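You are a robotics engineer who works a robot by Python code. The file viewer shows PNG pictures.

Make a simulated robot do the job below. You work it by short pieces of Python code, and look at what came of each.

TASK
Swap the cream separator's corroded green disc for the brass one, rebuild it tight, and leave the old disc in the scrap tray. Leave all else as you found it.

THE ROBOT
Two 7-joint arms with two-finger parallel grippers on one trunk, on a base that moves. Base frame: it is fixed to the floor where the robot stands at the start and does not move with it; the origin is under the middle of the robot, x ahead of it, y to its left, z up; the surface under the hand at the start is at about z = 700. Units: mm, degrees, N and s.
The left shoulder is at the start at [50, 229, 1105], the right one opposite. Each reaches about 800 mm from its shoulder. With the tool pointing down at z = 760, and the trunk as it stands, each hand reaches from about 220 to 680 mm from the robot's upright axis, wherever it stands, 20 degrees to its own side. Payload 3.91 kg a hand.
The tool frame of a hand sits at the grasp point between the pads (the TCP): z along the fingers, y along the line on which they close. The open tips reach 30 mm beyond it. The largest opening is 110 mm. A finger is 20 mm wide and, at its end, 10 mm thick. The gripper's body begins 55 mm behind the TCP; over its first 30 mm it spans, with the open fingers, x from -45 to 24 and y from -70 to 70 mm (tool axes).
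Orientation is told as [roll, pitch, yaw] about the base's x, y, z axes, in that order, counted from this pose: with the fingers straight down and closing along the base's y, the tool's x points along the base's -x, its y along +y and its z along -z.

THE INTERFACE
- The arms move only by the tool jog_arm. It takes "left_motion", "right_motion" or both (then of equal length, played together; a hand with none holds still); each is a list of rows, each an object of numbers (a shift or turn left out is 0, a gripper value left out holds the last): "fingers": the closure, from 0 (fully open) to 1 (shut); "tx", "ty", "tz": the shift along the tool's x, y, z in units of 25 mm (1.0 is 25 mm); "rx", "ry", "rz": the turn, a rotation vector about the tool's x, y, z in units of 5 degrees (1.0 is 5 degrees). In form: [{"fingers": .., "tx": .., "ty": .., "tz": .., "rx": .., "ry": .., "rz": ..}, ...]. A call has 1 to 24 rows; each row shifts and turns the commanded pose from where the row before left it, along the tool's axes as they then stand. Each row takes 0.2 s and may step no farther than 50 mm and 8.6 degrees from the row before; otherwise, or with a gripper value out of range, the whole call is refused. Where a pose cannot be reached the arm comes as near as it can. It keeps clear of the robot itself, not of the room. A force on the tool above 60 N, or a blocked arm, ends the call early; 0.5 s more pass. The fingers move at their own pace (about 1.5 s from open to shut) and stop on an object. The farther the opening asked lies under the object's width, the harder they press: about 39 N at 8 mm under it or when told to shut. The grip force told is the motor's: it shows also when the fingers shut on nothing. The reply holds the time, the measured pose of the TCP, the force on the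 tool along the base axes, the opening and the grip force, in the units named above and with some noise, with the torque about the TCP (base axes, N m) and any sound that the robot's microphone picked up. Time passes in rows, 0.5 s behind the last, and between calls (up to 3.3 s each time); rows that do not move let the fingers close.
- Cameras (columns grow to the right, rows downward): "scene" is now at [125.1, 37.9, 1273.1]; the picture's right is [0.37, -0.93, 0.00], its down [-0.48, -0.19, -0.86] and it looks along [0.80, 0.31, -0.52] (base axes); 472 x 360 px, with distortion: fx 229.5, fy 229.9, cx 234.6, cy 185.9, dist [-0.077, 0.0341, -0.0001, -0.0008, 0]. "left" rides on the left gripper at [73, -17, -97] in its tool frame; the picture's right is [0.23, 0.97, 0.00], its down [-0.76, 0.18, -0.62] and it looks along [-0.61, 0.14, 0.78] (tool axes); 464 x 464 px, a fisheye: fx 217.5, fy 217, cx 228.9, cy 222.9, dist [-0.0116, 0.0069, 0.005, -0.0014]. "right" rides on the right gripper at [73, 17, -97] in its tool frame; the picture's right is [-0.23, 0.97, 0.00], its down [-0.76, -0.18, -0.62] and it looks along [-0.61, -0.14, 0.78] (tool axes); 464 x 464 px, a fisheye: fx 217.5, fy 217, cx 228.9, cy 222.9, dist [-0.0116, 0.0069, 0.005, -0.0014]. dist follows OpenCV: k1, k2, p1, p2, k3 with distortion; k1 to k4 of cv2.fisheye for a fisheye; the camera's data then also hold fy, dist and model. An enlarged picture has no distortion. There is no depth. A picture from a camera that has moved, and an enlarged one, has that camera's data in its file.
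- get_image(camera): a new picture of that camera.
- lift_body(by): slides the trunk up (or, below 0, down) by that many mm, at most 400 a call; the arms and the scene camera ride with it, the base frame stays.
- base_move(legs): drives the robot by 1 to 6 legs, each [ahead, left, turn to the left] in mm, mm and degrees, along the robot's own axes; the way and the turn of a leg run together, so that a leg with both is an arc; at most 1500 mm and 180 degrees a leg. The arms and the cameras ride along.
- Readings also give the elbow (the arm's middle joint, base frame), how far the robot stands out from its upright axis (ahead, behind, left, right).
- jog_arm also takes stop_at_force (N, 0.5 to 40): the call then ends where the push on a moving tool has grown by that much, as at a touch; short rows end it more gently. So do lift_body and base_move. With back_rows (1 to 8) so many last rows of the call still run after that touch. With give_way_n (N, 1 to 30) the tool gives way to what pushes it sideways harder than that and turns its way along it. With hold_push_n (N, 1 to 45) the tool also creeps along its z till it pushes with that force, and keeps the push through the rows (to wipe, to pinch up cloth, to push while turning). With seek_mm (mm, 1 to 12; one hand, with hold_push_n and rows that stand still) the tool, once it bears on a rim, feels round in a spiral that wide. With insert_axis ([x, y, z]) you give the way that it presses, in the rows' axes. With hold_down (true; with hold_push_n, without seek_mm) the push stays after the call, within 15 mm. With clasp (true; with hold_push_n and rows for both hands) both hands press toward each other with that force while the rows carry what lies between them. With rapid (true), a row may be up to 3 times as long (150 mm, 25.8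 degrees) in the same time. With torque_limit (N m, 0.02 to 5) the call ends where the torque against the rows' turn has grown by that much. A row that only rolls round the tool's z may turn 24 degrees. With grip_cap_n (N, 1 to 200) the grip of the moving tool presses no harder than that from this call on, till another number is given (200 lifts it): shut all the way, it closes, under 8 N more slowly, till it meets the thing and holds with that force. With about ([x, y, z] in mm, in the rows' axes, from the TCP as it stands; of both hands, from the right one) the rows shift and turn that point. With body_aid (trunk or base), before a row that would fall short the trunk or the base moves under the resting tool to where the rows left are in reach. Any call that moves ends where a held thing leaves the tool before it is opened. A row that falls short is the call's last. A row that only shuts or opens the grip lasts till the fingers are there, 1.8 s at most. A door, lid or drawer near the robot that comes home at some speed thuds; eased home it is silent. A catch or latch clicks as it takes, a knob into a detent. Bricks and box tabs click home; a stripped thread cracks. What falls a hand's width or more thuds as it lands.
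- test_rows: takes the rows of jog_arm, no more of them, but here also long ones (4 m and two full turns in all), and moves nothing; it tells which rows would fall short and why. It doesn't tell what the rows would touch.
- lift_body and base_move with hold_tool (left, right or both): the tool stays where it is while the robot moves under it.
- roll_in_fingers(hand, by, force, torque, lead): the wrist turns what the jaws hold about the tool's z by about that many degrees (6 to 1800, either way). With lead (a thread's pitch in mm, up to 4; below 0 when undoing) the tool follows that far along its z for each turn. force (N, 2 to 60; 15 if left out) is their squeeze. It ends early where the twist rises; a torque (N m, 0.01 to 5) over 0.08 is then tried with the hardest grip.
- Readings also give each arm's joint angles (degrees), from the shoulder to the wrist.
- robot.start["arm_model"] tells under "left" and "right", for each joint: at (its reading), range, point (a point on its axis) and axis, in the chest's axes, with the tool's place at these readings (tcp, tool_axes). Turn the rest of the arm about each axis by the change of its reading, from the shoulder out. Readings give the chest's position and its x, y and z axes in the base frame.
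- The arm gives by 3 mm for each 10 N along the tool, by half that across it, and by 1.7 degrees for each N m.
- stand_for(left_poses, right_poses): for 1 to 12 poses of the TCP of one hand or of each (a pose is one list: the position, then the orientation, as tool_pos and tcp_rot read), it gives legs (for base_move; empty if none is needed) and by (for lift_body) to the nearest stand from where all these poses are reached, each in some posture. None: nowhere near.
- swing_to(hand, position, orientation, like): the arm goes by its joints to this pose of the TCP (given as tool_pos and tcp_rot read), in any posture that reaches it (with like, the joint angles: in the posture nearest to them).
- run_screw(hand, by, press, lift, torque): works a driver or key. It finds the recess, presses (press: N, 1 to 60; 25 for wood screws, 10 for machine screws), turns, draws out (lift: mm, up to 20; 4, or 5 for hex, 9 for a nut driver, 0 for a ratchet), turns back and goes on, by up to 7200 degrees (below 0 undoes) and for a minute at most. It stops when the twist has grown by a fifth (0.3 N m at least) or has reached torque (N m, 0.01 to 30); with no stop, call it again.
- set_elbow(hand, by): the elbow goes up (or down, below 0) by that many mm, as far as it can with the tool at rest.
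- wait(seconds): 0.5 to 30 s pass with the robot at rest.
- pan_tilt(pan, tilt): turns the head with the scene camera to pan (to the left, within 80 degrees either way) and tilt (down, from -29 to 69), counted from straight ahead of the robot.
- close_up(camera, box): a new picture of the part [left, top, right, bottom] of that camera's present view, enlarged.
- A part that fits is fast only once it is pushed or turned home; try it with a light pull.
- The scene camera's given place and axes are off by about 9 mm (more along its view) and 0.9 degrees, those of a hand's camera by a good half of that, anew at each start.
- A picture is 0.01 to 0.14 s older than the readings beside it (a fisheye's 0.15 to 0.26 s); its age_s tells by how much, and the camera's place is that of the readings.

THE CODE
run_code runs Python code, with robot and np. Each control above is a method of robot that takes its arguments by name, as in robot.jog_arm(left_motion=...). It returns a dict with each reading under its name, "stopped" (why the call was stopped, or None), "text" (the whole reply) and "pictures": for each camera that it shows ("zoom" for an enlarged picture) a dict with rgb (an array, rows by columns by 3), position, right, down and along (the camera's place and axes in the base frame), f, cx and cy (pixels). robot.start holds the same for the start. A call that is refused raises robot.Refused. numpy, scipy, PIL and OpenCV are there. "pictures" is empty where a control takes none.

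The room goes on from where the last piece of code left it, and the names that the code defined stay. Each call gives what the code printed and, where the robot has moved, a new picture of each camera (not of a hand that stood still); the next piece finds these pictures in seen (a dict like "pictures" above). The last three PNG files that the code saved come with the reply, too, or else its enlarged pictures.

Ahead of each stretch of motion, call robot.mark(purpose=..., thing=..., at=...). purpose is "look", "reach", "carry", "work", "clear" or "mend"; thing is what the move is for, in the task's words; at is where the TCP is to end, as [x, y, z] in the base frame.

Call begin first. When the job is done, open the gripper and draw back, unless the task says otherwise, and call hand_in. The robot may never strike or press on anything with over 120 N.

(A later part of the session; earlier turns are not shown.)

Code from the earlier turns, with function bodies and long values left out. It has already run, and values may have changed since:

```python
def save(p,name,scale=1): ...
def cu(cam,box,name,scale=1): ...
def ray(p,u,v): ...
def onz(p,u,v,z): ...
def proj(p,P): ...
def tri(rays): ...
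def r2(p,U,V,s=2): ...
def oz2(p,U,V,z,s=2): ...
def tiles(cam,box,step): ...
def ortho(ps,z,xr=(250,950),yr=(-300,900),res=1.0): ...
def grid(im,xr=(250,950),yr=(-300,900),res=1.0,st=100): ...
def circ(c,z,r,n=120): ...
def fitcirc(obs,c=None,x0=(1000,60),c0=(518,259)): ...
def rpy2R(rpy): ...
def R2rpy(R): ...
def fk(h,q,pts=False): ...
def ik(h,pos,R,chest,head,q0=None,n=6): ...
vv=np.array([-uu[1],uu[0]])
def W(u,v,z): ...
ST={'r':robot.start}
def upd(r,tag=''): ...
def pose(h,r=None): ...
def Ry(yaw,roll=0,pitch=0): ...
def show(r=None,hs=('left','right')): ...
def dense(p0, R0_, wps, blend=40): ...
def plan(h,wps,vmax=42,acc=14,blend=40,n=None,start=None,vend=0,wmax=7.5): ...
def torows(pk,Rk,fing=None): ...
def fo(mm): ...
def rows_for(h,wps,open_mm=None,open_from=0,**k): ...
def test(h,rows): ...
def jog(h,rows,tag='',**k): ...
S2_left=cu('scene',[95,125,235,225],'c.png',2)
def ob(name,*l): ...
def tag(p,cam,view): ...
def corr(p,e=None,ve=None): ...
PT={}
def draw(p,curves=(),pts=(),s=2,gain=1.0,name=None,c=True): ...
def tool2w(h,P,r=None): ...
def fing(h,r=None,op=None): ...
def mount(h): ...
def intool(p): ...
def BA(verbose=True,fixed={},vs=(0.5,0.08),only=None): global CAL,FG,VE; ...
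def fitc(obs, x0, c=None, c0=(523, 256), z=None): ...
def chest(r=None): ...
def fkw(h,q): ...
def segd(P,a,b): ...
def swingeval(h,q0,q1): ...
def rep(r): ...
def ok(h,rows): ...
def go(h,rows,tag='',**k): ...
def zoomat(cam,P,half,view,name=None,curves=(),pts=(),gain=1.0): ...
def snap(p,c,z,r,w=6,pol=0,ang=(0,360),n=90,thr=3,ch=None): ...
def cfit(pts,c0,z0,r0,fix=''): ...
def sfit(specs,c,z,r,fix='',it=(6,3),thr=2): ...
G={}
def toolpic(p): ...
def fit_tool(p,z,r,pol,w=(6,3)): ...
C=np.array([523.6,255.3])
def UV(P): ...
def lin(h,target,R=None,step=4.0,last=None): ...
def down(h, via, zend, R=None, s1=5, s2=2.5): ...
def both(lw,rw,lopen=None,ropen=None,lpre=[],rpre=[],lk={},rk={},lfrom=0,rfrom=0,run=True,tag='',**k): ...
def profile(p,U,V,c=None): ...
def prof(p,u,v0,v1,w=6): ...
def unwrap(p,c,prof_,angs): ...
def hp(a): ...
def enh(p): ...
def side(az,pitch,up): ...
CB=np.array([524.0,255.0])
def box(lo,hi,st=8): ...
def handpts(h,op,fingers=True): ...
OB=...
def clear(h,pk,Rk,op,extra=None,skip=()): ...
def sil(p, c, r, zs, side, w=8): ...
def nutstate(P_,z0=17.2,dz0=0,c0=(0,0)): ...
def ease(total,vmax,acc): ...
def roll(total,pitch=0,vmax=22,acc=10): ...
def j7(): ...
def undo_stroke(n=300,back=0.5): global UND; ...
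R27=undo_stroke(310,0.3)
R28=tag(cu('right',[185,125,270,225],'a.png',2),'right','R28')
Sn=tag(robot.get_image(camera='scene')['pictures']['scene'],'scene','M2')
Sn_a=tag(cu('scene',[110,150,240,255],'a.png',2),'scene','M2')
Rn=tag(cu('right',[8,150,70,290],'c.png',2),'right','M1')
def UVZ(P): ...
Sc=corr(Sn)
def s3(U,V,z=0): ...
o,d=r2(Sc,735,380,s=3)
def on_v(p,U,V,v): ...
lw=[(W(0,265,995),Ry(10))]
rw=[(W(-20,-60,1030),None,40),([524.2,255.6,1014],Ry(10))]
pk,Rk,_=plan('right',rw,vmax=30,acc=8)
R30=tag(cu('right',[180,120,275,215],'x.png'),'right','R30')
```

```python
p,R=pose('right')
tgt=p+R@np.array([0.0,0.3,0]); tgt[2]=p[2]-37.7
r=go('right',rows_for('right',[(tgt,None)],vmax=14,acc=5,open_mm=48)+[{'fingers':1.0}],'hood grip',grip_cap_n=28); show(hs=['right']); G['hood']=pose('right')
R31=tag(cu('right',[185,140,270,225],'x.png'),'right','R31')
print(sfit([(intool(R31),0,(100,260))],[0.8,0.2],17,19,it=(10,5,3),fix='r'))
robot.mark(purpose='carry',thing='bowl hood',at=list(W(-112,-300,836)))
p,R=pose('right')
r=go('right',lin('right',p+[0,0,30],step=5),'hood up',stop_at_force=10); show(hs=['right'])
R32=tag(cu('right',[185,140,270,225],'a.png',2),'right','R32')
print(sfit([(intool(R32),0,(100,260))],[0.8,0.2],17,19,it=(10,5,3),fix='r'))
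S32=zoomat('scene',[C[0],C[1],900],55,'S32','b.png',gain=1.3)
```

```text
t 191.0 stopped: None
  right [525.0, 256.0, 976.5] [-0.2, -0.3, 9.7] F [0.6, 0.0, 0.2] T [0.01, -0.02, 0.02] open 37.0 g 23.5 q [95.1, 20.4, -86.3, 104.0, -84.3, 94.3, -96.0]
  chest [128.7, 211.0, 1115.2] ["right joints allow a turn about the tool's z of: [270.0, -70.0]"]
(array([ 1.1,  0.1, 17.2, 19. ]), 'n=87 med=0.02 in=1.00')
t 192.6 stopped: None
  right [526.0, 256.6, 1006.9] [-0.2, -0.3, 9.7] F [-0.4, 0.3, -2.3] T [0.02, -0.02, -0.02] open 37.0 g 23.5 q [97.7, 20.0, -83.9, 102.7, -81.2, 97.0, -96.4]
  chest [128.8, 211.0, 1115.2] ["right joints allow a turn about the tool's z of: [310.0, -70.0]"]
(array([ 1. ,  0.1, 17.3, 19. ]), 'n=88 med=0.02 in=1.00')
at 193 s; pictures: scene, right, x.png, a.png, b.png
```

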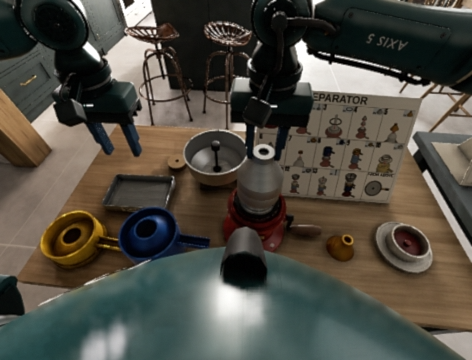

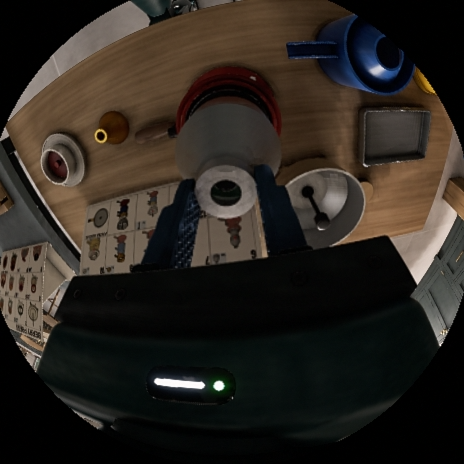

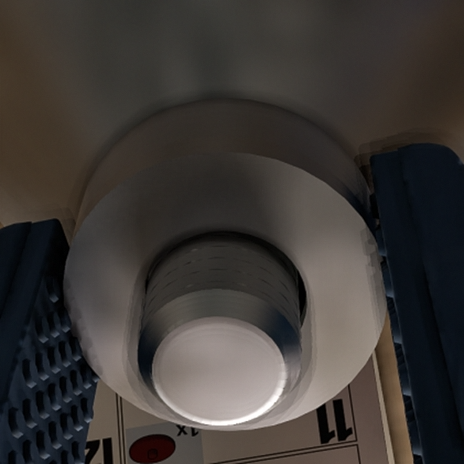

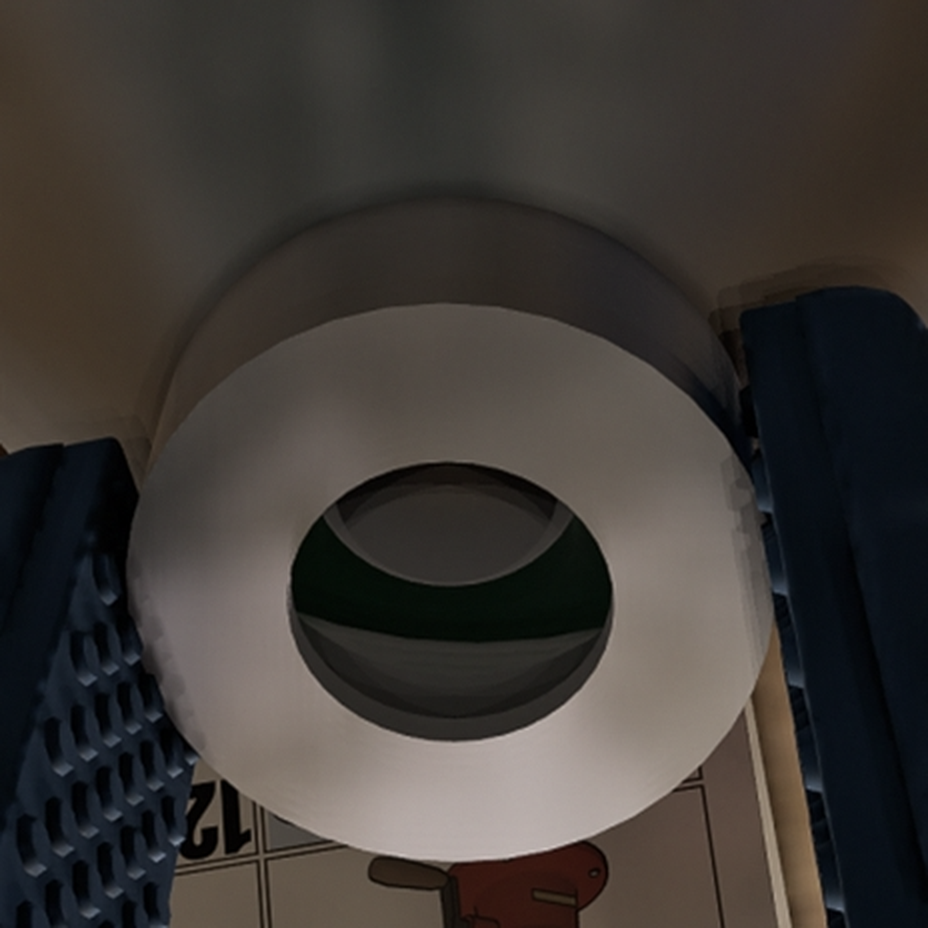

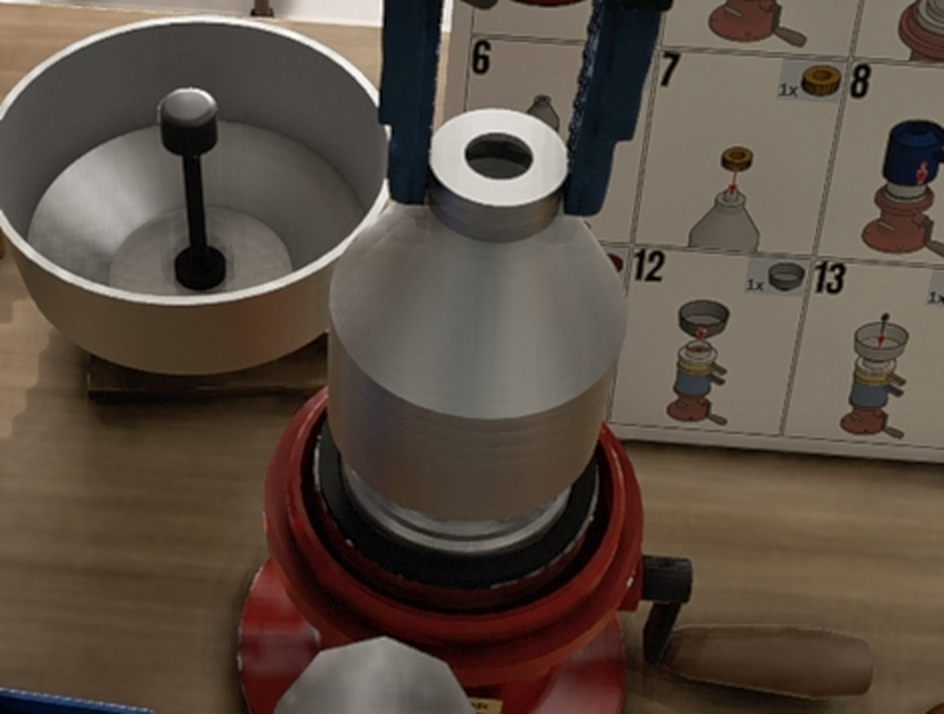

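```python
p,R=pose('right')
PHd=W(-110,-150,852)
wps=[(np.r_[p[:2]-[0.8,0.5],1140],None,20),(W(-100,-138,1132),None,70),(PHd,Ry(10))]
pk,Rk,_=plan('right',wps,vmax=32,acc=8); print(len(pk)); 
hoodpts=np.concatenate([circ([0,0],135,46,40),circ([0,0],77,46,40)])
print(clear('right',pk[6:],Rk[6:],38,extra=hoodpts)); print(np.c_[[UV(q) for q in pk],pk[:,2]-135][:12])
r=go('right',rows_for('right',wps,vmax=32,acc=8),'hood carry'); show(hs=['right'])
if not r['stopped']:
    p,R=pose('right')
    r=go('right',down('right',[p[0],p[1],842],822),'hood set',stop_at_force=4); show(hs=['right']); G['hood_park']=pose('right')
S33=zoomat('scene',[C[0],C[1],900],48,'S33','a.png',gain=1.3)
L33=zoomat('left',[C[0],C[1],890],38,'L33','b.png',gain=1.3)
```

```text
23
{'neck': (27, 2), 'brass': (27, 16), 'table': (17, 16)}
[[   2.6    0.9  871.9]
 [   2.6    0.9  876.6]
 [   2.5    0.8  888.6]
 [   2.4    0.8  907.9]
 [   2.2    0.7  934.5]
 [   2.     0.6  965.2]
 [   0.6   -1.1  995.5]
 [ -15.6  -23.1 1003.6]
 [ -33.8  -47.8 1002.2]
 [ -51.9  -72.5 1000.8]
 [ -69.9  -97.   997.8]
 [ -86.5 -119.5  985.8]]
t 197.4 stopped: None
  right [441.0, 86.2, 852.1] [0.1, -0.1, 10.1] F [-0.3, -0.3, -1.7] T [-0.02, -0.03, 0.01] open 35.9 g 23.0 q [87.2, 54.2, -104.6, 138.7, -103.9, 80.1, -94.3]
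  chest [129.0, 211.6, 1112.3] ["right joints allow a turn about the tool's z of: [270.0, -80.0]"]
t 199.6 stopped: stopped in row 8 (right hand): the force on the tool changed by as much as was asked; the commanded pose now lies on the row's line, as far along as the tool got
  right [440.7, 88.4, 832.7] [0.1, -0.1, 10.1] F [0.5, -0.4, -2.1] T [0.0, 0.03, -0.02] open 35.9 g 22.9 q [84.5, 53.2, -107.0, 137.2, -108.2, 78.0, -93.8]
  chest [128.8, 212.4, 1116.0] ["right joints allow a turn about the tool's z of: [270.0, -80.0]", "stopped in row 8 (right hand): the force on the tool changed by as much as was asked; the commanded pose now lies on the row's line, as far along as the tool got"]
at 200 s; pictures: scene, right, a.png, b.png
```

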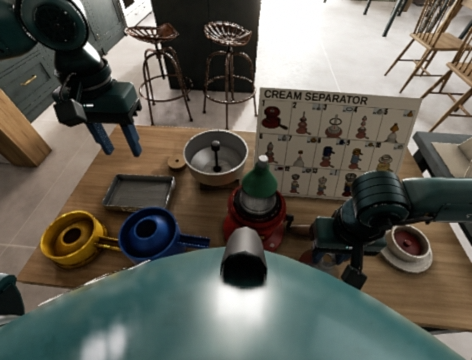

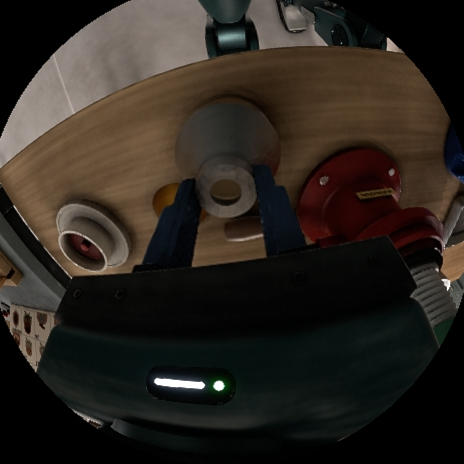

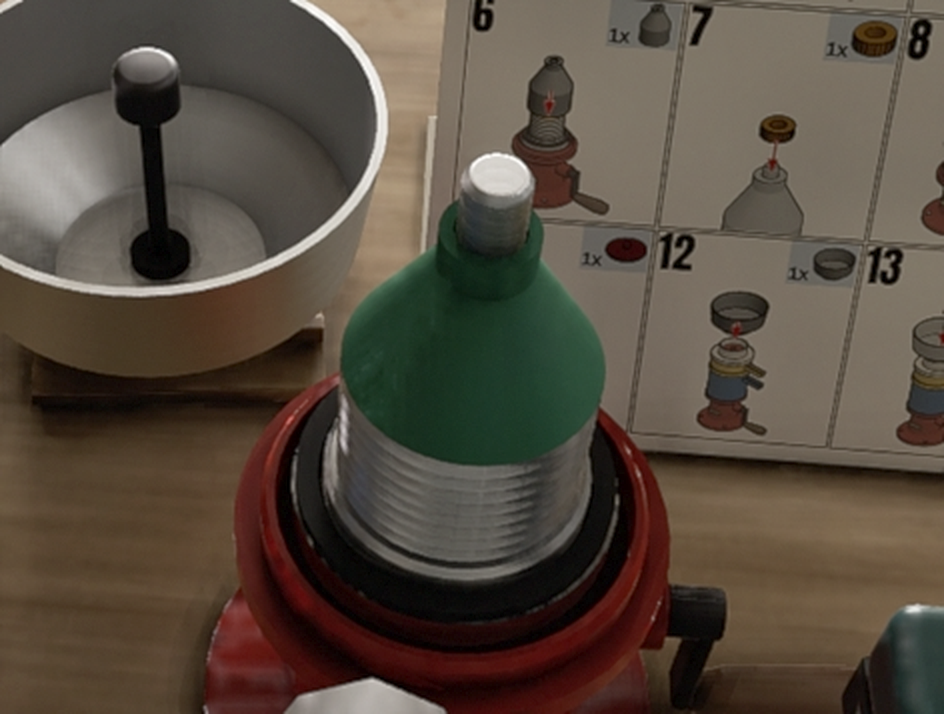

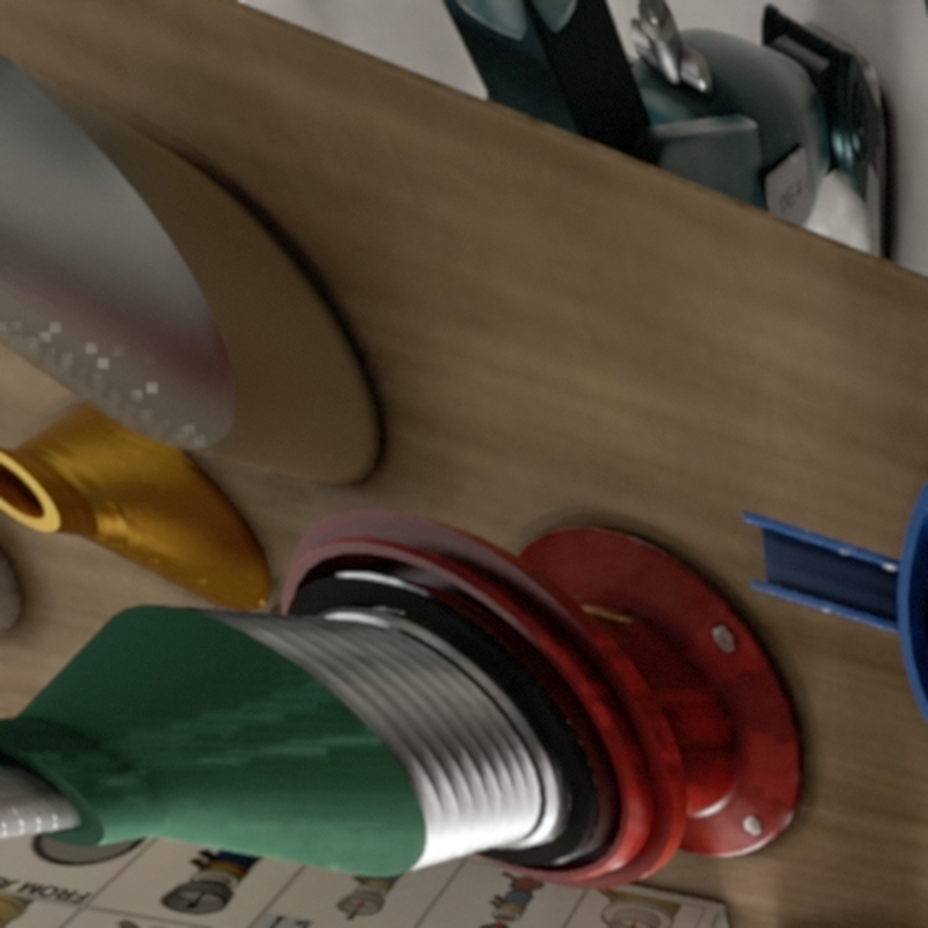

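```python
R33=tag(cu('right',[185,140,270,225],'a.png',2),'right','R33')
print(sfit([(intool(R33),0,(100,260))],[0.8,0.2],17,19,it=(14,5,3),fix='r'))
print('green rim',sfit([(S33,0,(110,270)),(L33,0,(60,170))],CB,903,38,it=(10,5,3)))
print('green neck top',fitc([(S33,438,235),(S33,543,238),(S33,490,275),(S33,455,262),(S33,528,262),(L33,104,828),(L33,40,765)],(952,13.5),c=CB))
print('green neck base',fitc([(S33,490,299),(S33,445,280),(S33,535,280),(L33,150,820),(L33,100,750)],(940,13.5),c=CB))
print('brass', PT['brass'])
S33b=zoomat('scene',[C[0],C[1],930],28,'S33','b.png',gain=1.3)
```

```text
(array([ 1. ,  0. , 18.1, 19. ]), 'n=85 med=0.02 in=1.00')
green rim (array([523.6, 255.6, 902.2,  37. ]), 'n=154 med=0.10 in=0.92')
green neck top (array([953.3,  13.9]), array([ 1., -4.,  5.,  4., -1., -0., -4.]))
green neck base (array([943.6,  14.2]), array([  2.,   1.,  -1., -10.,   2.]))
brass [528.6  21.2 751.7]
at 200 s; pictures: a.png, b.png
```

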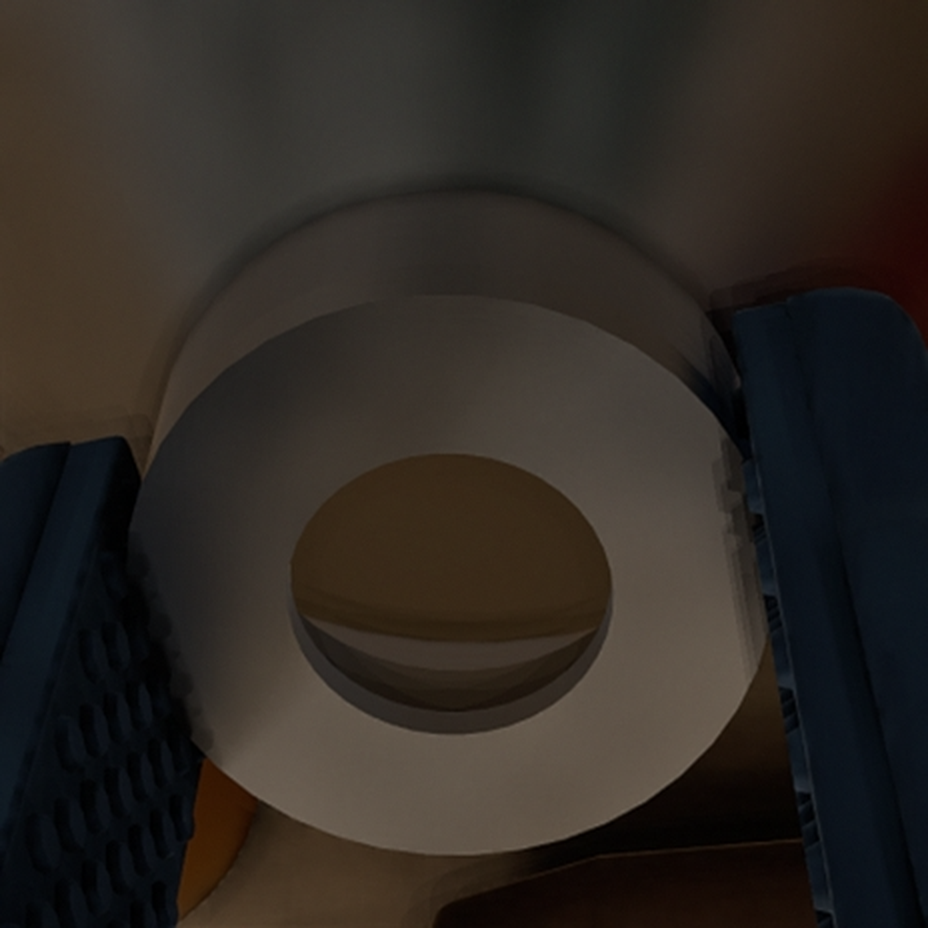

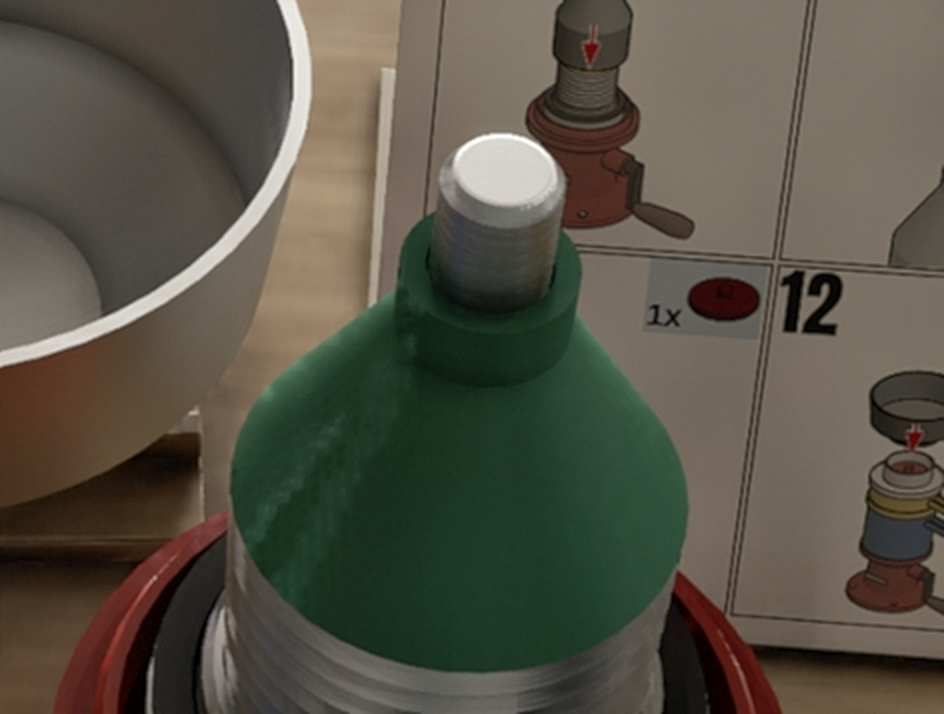

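```python
ph=pose('right')[0]; HP=ph[:2].copy()
for k in('hood','hood2','hood3','neck'): OB.pop(k,None)
OB.update({'stack':(CB,38,833,903),'stack2':(CB,27,903,925),'stack3':(CB,15,925,954),'spindle':(CB,9,950,975),'hoodP':(HP,46,700,757),'hoodP2':(HP,36,757,775),'hoodP3':(HP,27,775,792),'hoodP4':(HP,19,790,816)})
BR=PT['brass'][:2]
rw=[(np.r_[ph[:2],872],None,18),(np.r_[BR+[-12,10],862],None,35),(np.r_[BR,798],Ry(10))]
lw=[(W(0,70,1022),None,40),(np.r_[CB,1013],Ry(10))]
pk,Rk,_=plan('right',rw,vmax=26,acc=8); print(len(pk),clear('right',pk,Rk,52))
pk,Rk,_=plan('left',lw,vmax=34,acc=8); print(len(pk),clear('left',pk,Rk,46))
robot.mark(purpose='reach',thing='corroded green disc',at=[524,255,973.5])
r=both(lw,rw,rpre=[{'fingers':fo(52)}],ropen=44,rfrom=1.5,lk=dict(vmax=34,acc=8),rk=dict(vmax=26,acc=8),tag='to discs'); show()
L34=tag(cu('left',[185,125,280,220],'a.png',2),'left','L34')
R34=tag(cu('right',[180,110,280,210],'b.png',2),'right','R34')
print('green',sfit([(intool(L34),0,(100,260))],[0,0],60,13.7,it=(12,5,3),fix='z'), sfit([(intool(L34),0,(-100,100))],[0,0],111,37,it=(12,5,3),fix='r'))
print('brass',sfit([(intool(R34),-1)],[0,0],46.5,13.7,it=(14,5,3),fix='z'),sfit([(intool(R34),1)],[0,0],46.5,9.4,it=(14,5,3),fix='r'),sfit([(intool(R34),0,(-100,100))],[0,0],98,37,it=(12,5,3),fix='r'))
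```

```text
12 {'brass': (16, 11), 'crank0': (33, 11), 'crank1': (43, 11), 'hoodP': (35, 11), 'hoodP2': (28, 0), 'hoodP3': (11, 0), 'hoodP4': (7, 1)}
13 {'stack3': (30, 11), 'spindle': (10, 10)}
13 ['every row is in reach']
t 202.8 stopped: None
  left [524.6, 256.1, 1012.4] [0.2, -0.1, 10.0] F [-0.7, -0.7, 0.1] T [0.03, -0.04, 0.03] open 45.9 g 0.0 q [104.9, 11.5, -91.4, 95.7, 104.6, -90.4, 84.3]
  right [529.0, 20.3, 795.9] [0.2, 0.1, 10.0] F [-0.5, 0.4, 0.5] T [0.01, -0.01, 0.04] open 43.8 g 0.1 q [81.4, 62.3, -106.5, 120.0, -105.8, 71.4, -119.5]
  chest [129.0, 211.5, 1116.3] ["left joints allow a turn about the tool's z of: [250.0, -90.0]", "right joints allow a turn about the tool's z of: [290.0, -50.0]"]
green (array([-2.7, -1.2, 60. , 12.6]), 'n=44 med=0.20 in=1.00') (array([  0.9,  -1.9, 110.2,  37. ]), 'n=60 med=0.07 in=1.00')
brass (array([-0.8, -1.3, 46.5, 13.5]), 'n=47 med=0.03 in=1.00') (array([ 0.1, -1. , 44.6,  9.4]), 'n=90 med=0.01 in=1.00') (array([-1.1, -1.5, 99.4, 37. ]), 'n=88 med=0.05 in=1.00')
at 203 s; pictures: scene, right, left, a.png, b.png
```

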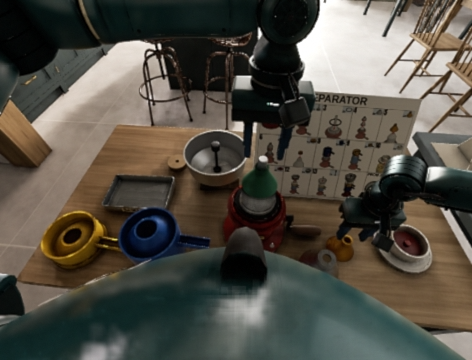

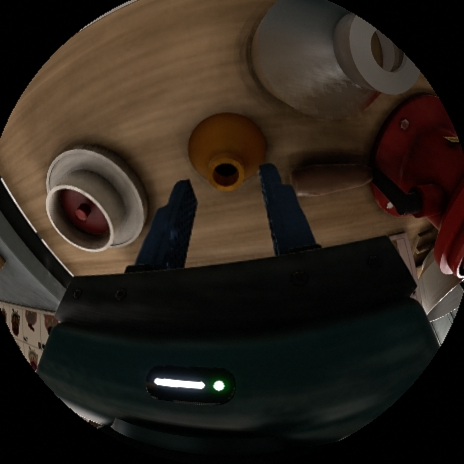

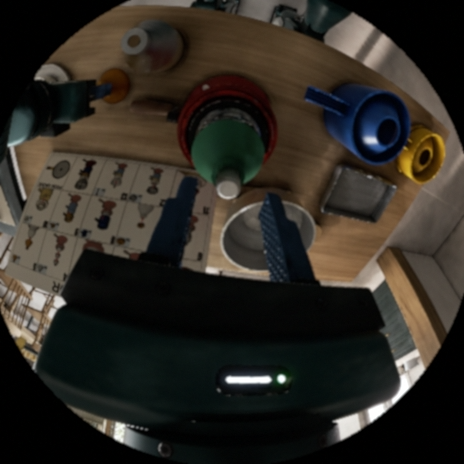

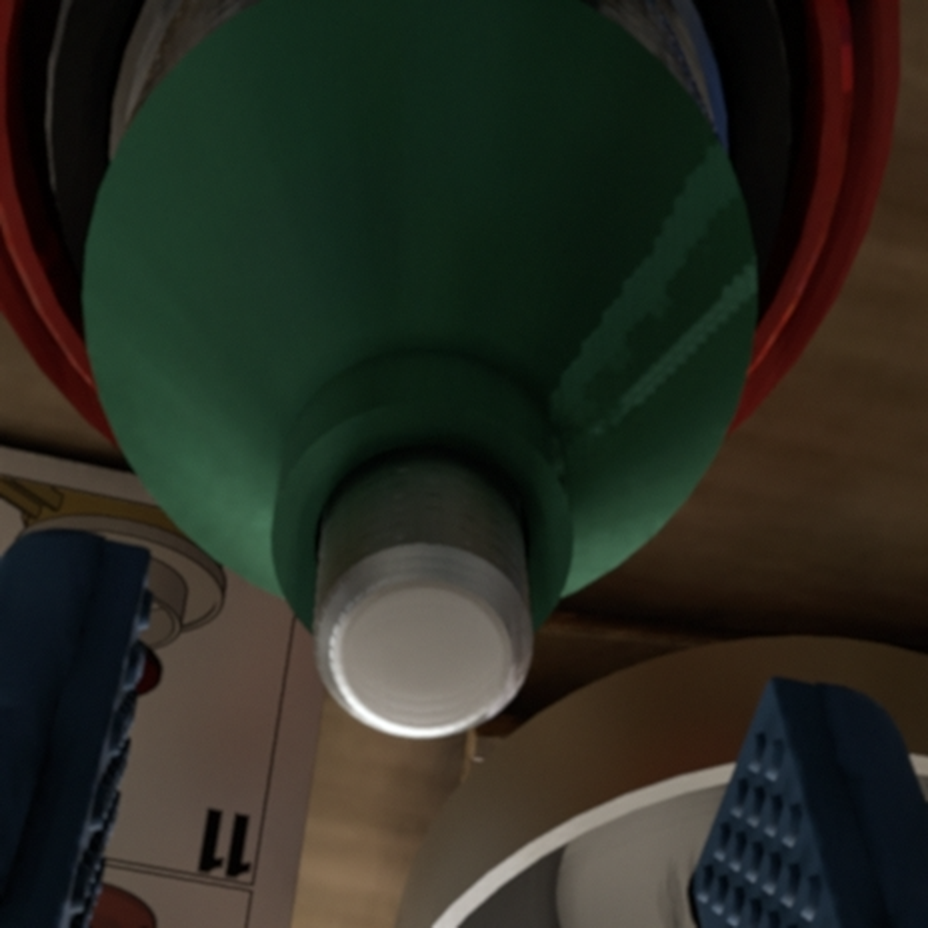

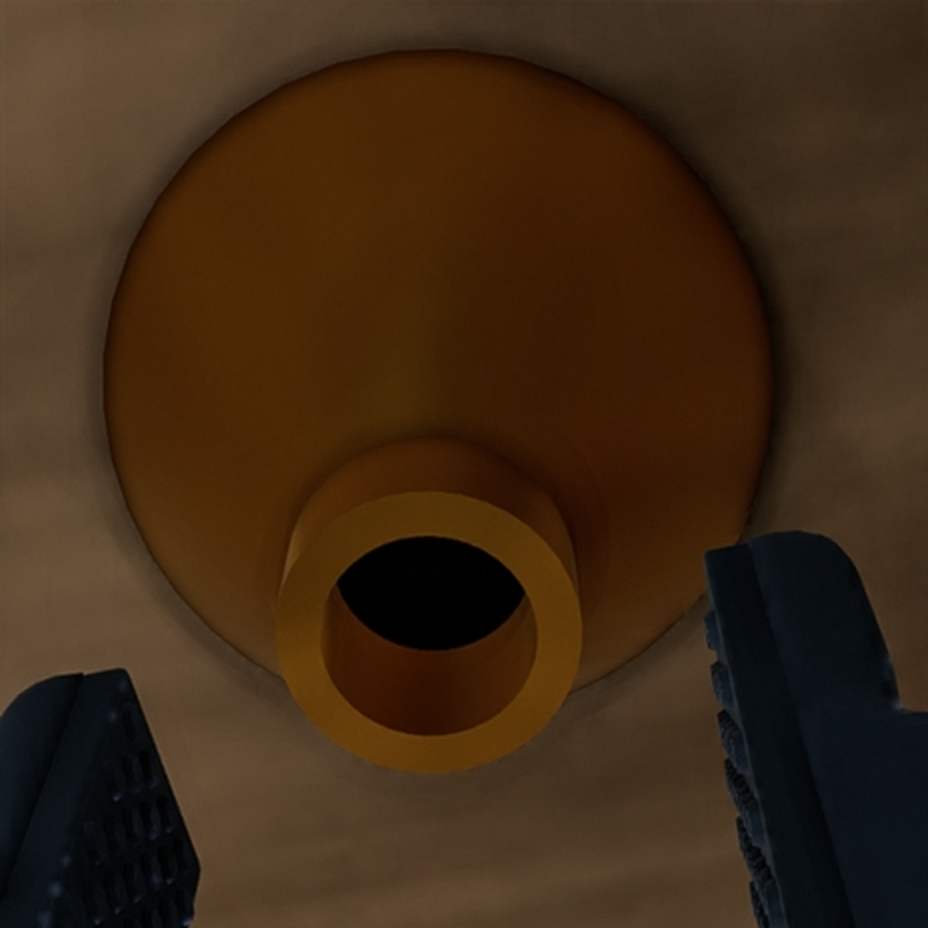

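```python
print('spindle',sfit([(intool(L34),-1,(110,250))],[0.5,-1.5],38.4,7.2,it=(8,4,3),fix='zr'))
pl,Rl=pose('left'); pr,Rr=pose('right')
tl=pl+Rl@np.array([0.4,-1.4,0]); tl[2]=pl[2]-38.8
tr=pr+Rr@np.array([-0.9,-1.1,0]); tr[2]=pr[2]-24.3
L=rows_for('left',[(tl,None)],vmax=14,acc=5,open_mm=38,n=6)+[{'fingers':1.0}]; Rw=rows_for('right',[(tr,None)],vmax=14,acc=5,open_mm=38,n=len(L)-1)+[{'fingers':1.0}]
r=upd(robot.jog_arm(left_motion=L,right_motion=Rw,grip_cap_n=24),'discs grip'); show(); G['green']=pose('left')
L35=tag(cu('left',[190,150,270,230],'a.png',2),'left','L35')
R35=tag(cu('right',[185,140,270,225],'b.png',2),'right','R35')
print('green',sfit([(intool(L35),0,(-100,100))],[0,0],71.5,37,it=(12,5,3),fix='r'))
print('brass',sfit([(intool(R35),1)],[1,0],20.3,9.4,it=(14,5,3),fix='r'))
```

```text
spindle (array([ 0.2, -1.7, 38.4,  7.2]), 'n=80 med=0.06 in=1.00')
t 205.1 stopped: None
  left [523.8, 254.2, 973.2] [0.2, 0.0, 10.1] F [0.3, 1.7, -0.3] T [-0.01, -0.02, -0.03] open 25.9 g 20.3 q [102.5, 11.2, -95.1, 97.2, 101.7, -86.2, 85.3]
  right [529.8, 20.8, 773.6] [0.2, 0.1, 10.0] F [0.8, 0.4, 0.4] T [0.02, 0.0, -0.01] open 26.1 g 22.5 q [80.6, 60.9, -109.6, 117.9, -107.8, 67.9, -119.1]
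  chest [128.4, 211.1, 1115.4] ["left joints allow a turn about the tool's z of: [250.0, -90.0]", "right joints allow a turn about the tool's z of: [290.0, -50.0]"]
green (array([-0. , -0.1, 71.5, 37. ]), 'n=7 med=0.03 in=1.00')
brass (array([ 1.2,  0.4, 19.5,  9.4]), 'n=87 med=0.03 in=1.00')
at 205 s; pictures: scene, right, left, a.png, b.png
```

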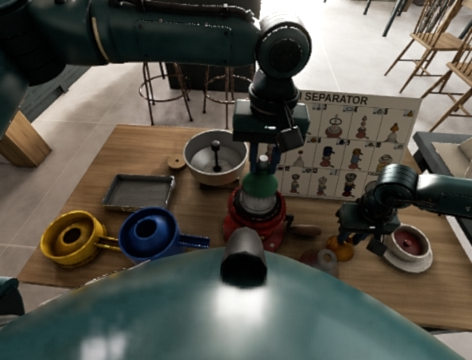

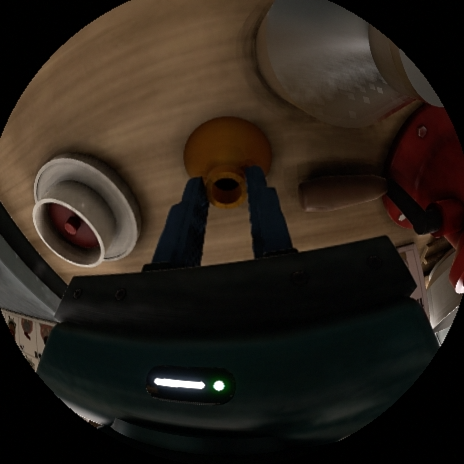

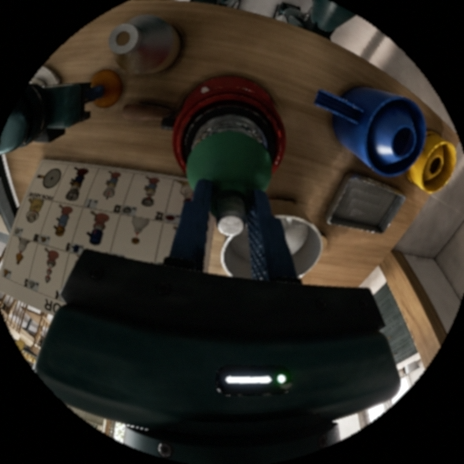

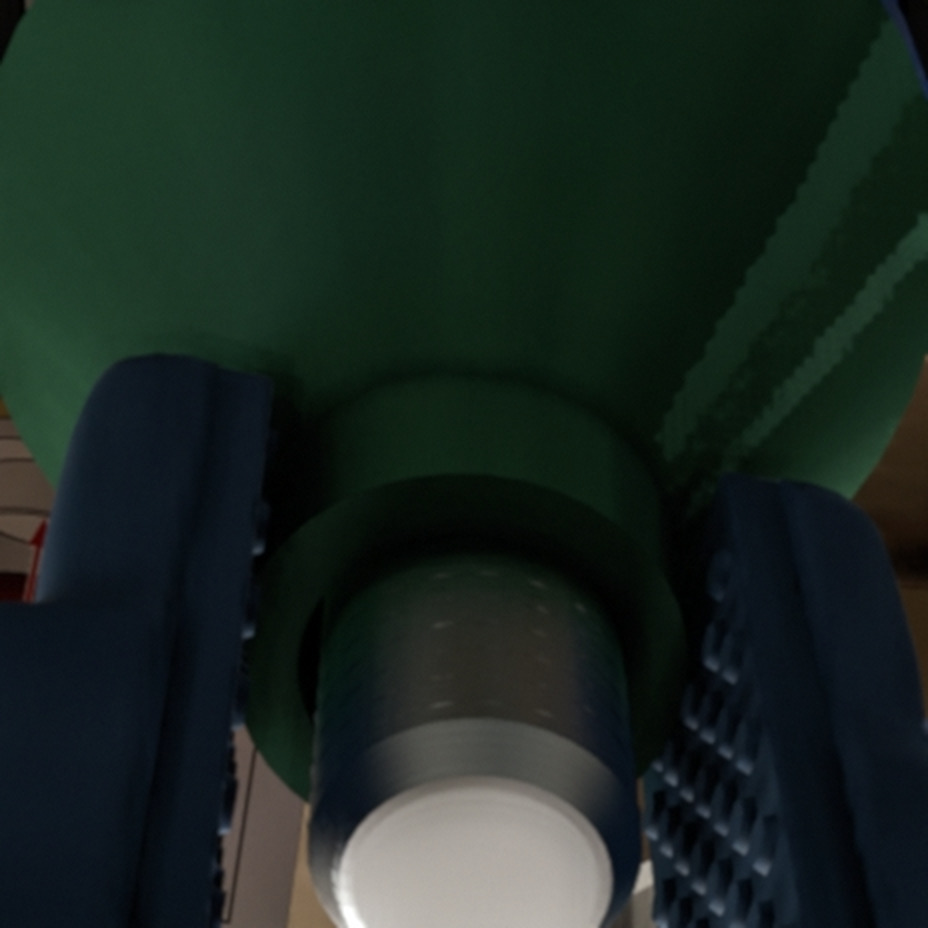

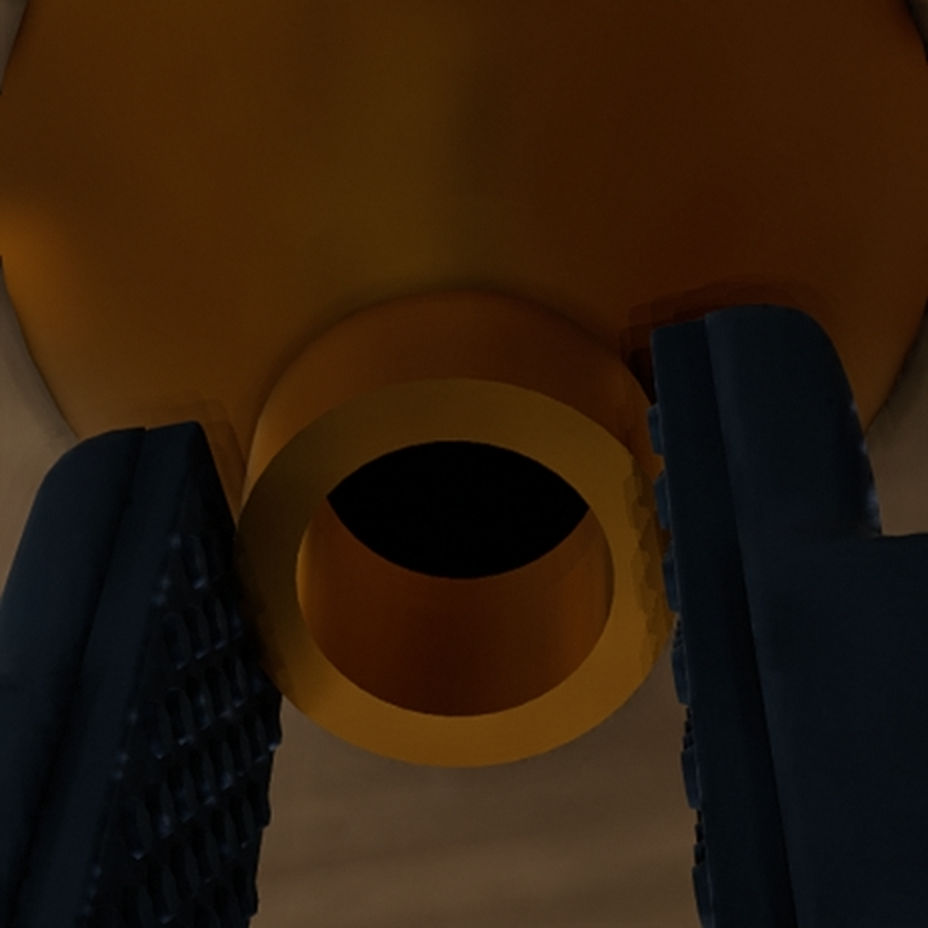

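```python
robot.mark(purpose='carry',thing='corroded green disc',at=[545,605,775])
p,R=pose('left')
r=go('left',lin('left',p+[-0.3,0.2,45],step=5),'green up',stop_at_force=6); show(hs=['left'])
S36=zoomat('scene',[C[0],C[1],930],42,'S36','a.png',gain=1.3)
L36=tag(cu('left',[190,150,270,230],'x.png'),'left','L36')
# tray
pp=tag(seen['left'] if False else robot.get_image(camera='left')['pictures']['left'],'left','L36')
for U,V in[(45,535),(150,332),(543,352),(475,562)]: print(oz2(corr(S2_left),U,V,725))
```

```text
t 207.5 stopped: None
  left [524.9, 253.9, 1017.7] [0.2, 0.0, 10.1] F [0.1, 0.8, -0.3] T [0.03, -0.03, -0.01] open 25.8 g 23.4 q [105.9, 11.2, -91.2, 95.2, 105.7, -90.8, 84.1]
  chest [128.4, 211.0, 1115.4] ["left joints allow a turn about the tool's z of: [250.0, -120.0]"]
[470.1 689.7 725. ]
[583.2 713.6 725. ]
[621.4 529.9 725. ]
[506.6 507.9 725. ]
at 208 s; pictures: scene, left, a.png, x.png
```

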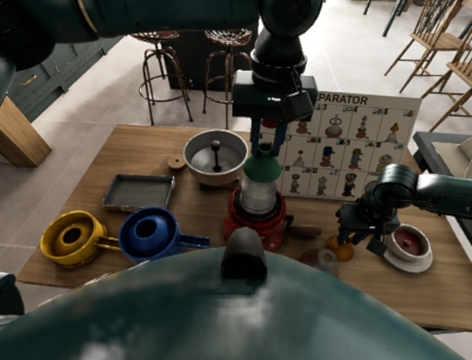

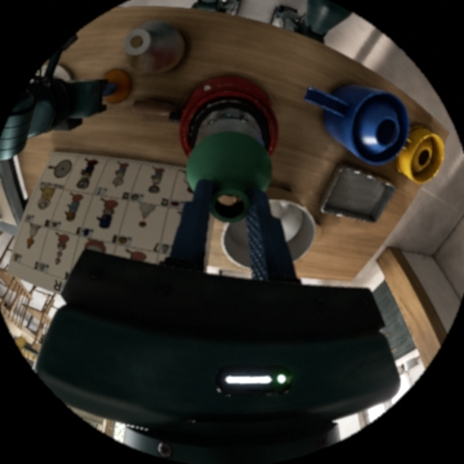

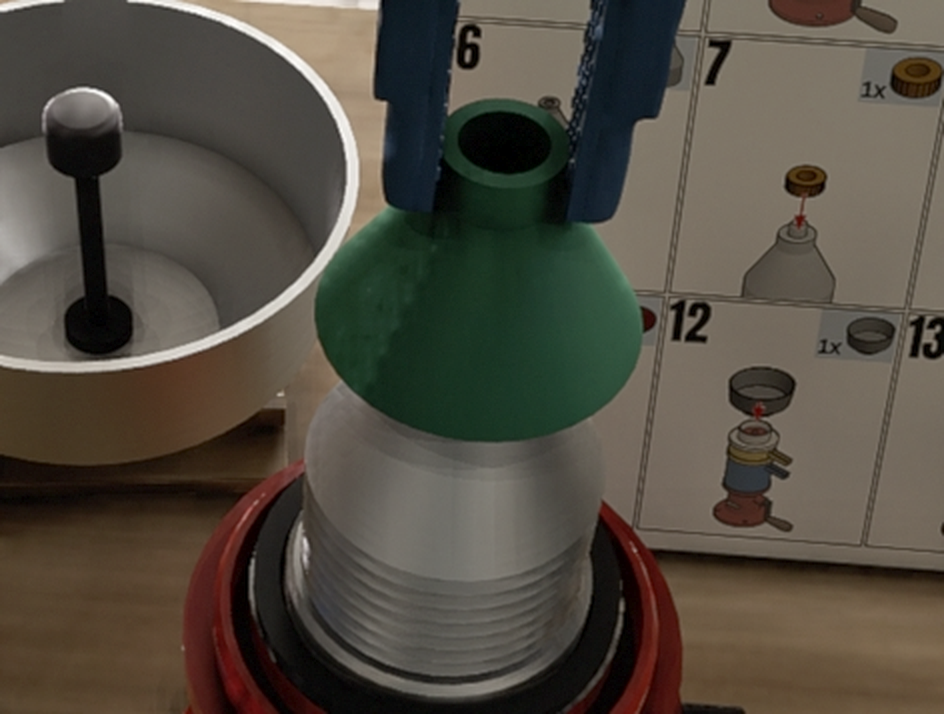

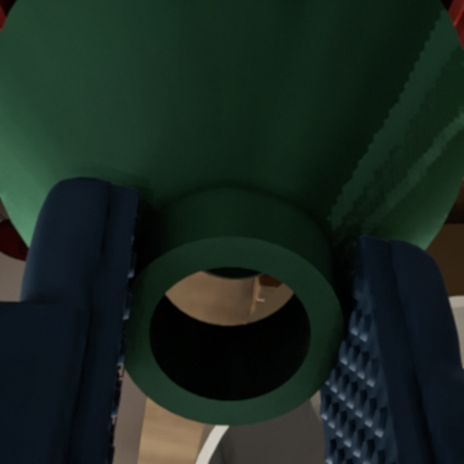

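```python
p,R=pose('left'); TR=np.array([545.3,610.3])
wps=[(np.r_[p[:2],1068],None,18),(np.r_[TR+[0,-60],1030],None,120),(np.r_[TR,880],None,30),(np.r_[TR,795],Ry(10))]
dp=circ([0,0],72,37,40)
pk,Rk,_=plan('left',wps,vmax=36,acc=8); print(len(pk),clear('left',pk[4:],Rk[4:],28,extra=dp)); print(np.c_[[UV(q) for q in pk],pk[:,2]-72][:7])
r=go('left',rows_for('left',wps,vmax=36,acc=8),'green carry'); show(hs=['left'])
if not r['stopped']:
    p,R=pose('left')
    r=go('left',down('left',[p[0],p[1],784],764),'green set',stop_at_force=2.5); show(hs=['left'])
S37=zoomat('scene',[C[0],C[1],910],42,'S37','a.png',gain=1.3)
```

```text
22 {'stack3': (35, 1), 'spindle': (16, 1), 'table': (23, 17)}
[[  1.   -1.6 945.7]
 [  1.   -1.6 950.4]
 [  1.   -1.6 962.5]
 [  1.1  -1.4 981.9]
 [  5.9  18.2 993.4]
 [ 13.9  50.3 989.2]
 [ 22.2  83.6 984.8]]
t 212.1 stopped: None
  left [545.1, 609.7, 794.9] [0.1, 0.0, 10.0] F [0.1, 0.4, -0.3] T [0.02, 0.01, -0.01] open 25.8 g 23.0 q [81.2, 55.4, -102.1, 90.3, 84.5, -70.9, 36.6]
  chest [128.2, 212.0, 1118.8] ["left joints allow a turn about the tool's z of: [200.0, -130.0]"]
t 214.3 stopped: stopped in row 8 (left hand): the force on the tool changed by as much as was asked; the commanded pose now lies on the row's line, as far along as the tool got
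  left [545.1, 610.3, 775.1] [0.1, 0.0, 10.0] F [-0.9, -0.1, 1.1] T [0.02, 0.0, 0.02] open 25.8 g 22.6 q [79.0, 54.5, -102.2, 88.8, 83.5, -68.8, 36.4]
  chest [128.1, 211.9, 1118.8] ["left joints allow a turn about the tool's z of: [200.0, -130.0]", "stopped in row 8 (left hand): the force on the tool changed by as much as was asked; the commanded pose now lies on the row's line, as far along as the tool got"]
at 214 s; pictures: scene, left, a.png
```

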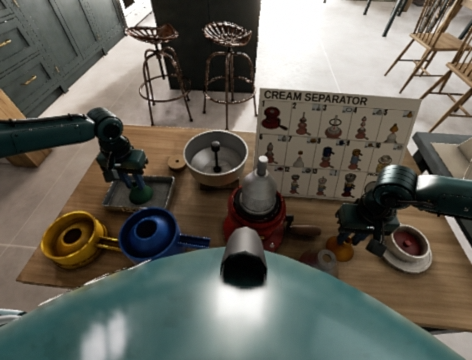

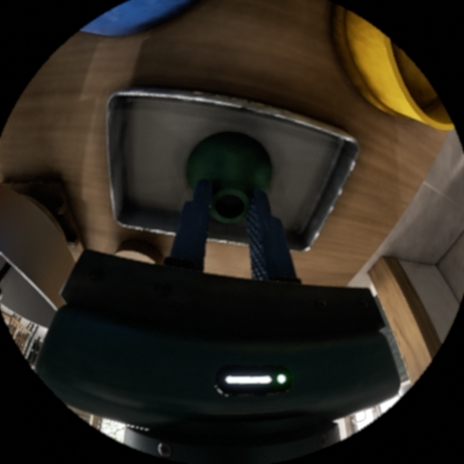

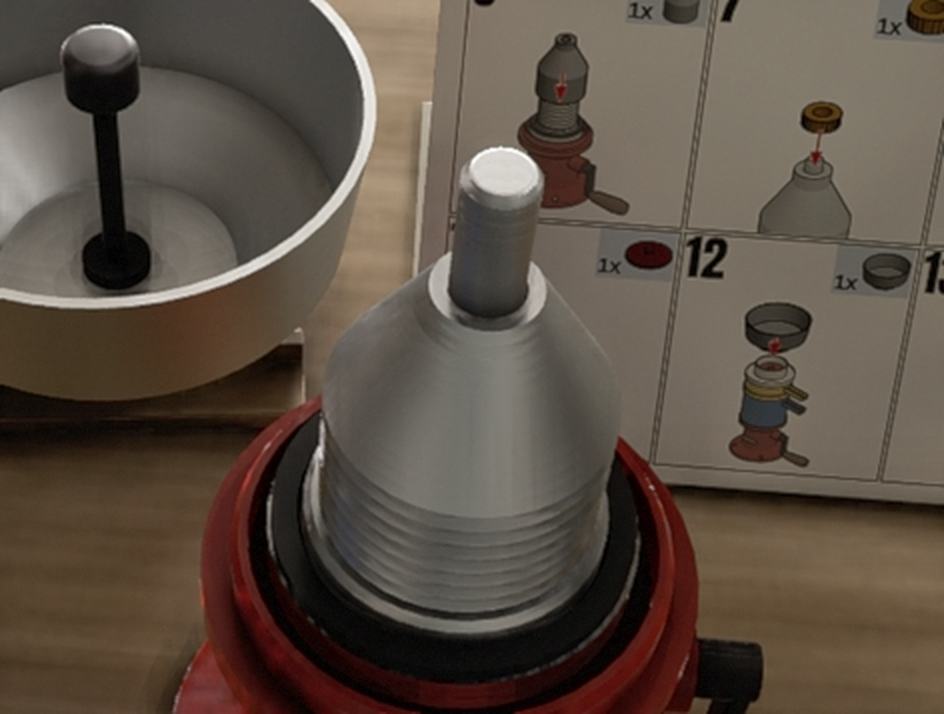

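```python
pl=pose('left')[0]; pr=pose('right')[0]
pb=G['blue_park'][0]
lw=[(np.r_[pl[:2],850],None,25),(np.r_[pb[:2]+[30,15],900],None,30),(np.r_[pb[:2],852],Ry(10))]
SP=np.array([525.0,255.8])
rw=[(np.r_[pr[:2],900],None,60),(np.r_[SP-110*vv,1075],None,70),(np.r_[SP,1075],None,22),(np.r_[SP,1020],Ry(10))]
pk,Rk,_=plan('left',lw,vmax=26,acc=7); print(len(pk),clear('left',pk,Rk,40))
pk,Rk,_=plan('right',rw,vmax=32,acc=8); print(len(pk),clear('right',pk,Rk,28,extra=dp,skip=['brass'])); print(np.c_[[UV(q) for q in pk],pk[:,2]-71][8:])
robot.mark(purpose='carry',thing='brass disc',at=[525,255.8,973])
r=both(lw,rw,lpre=[{'fingers':fo(40)}],lopen=11,lfrom=1.2,lk=dict(vmax=26,acc=7),rk=dict(vmax=32,acc=8),tag='brass carry',run=False)
```

```text
15 {'blue': (0, 14)}
20 {'crank0': (22, 0), 'crank1': (36, 3), 'stack2': (25, 19), 'stack3': (21, 19), 'spindle': (16, 19), 'hoodP': (29, 3), 'hoodP2': (38, 4), 'hoodP4': (36, 0), 'table': (1, 0)}
[[ -22.5 -190.7  888.2]
 [ -17.1 -172.6  914. ]
 [ -11.8 -154.5  939.9]
 [  -6.5 -136.3  965.6]
 [  -2.  -113.3  987.2]
 [   0.7  -84.4 1000.3]
 [   1.5  -52.8 1004. ]
 [   1.5  -20.8 1004. ]
 [   1.5   -0.2  987.8]
 [   1.5    0.2  966.9]
 [   1.5    0.2  954. ]
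 [   1.5    0.2  949. ]]
20 ['every row is in reach']
at 214 s; pictures: scene
```

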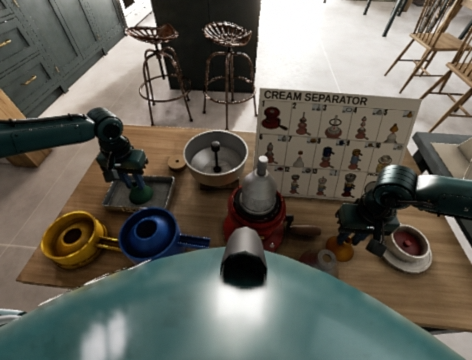

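```python
r=both(lw,rw,lpre=[{'fingers':fo(40)}],lopen=11,lfrom=1.2,lk=dict(vmax=26,acc=7),rk=dict(vmax=32,acc=8),tag='brass carry'); show()
R38=tag(cu('right',[185,140,270,225],'a.png',2),'right','R38')
print('brass',sfit([(intool(R38),1)],[1,0],19.5,9.4,it=(14,5,3),fix='r'))
S38=zoomat('scene',[C[0],C[1],950],42,'S38','b.png',[circ(CB,1020-71,37),circ(CB,1020-19.5,13.5),circ(CB,898,37)],gain=1.3)
```

```text
20 ['every row is in reach']
t 218.8 stopped: None
  left [387.9, 537.1, 853.0] [0.0, 0.0, 10.0] F [-0.2, 0.1, -0.2] T [0.02, 0.0, 0.01] open 10.5 g 0.0 q [83.8, 74.7, -101.0, 133.8, 76.9, -79.0, 60.7]
  right [523.8, 254.4, 1020.4] [0.2, 0.1, 10.0] F [0.6, 0.1, -0.8] T [0.03, -0.01, 0.01] open 26.0 g 21.6 q [105.7, 20.4, -91.2, 102.2, -74.5, 90.9, -98.5]
  chest [128.9, 210.7, 1118.5] ["left joints allow a turn about the tool's z of: [230.0, -110.0]", "right joints allow a turn about the tool's z of: [310.0, -70.0]"]
brass (array([ 1.4,  0.4, 19. ,  9.4]), 'n=76 med=0.00 in=1.00')
at 219 s; pictures: scene, right, left, a.png, b.png
```

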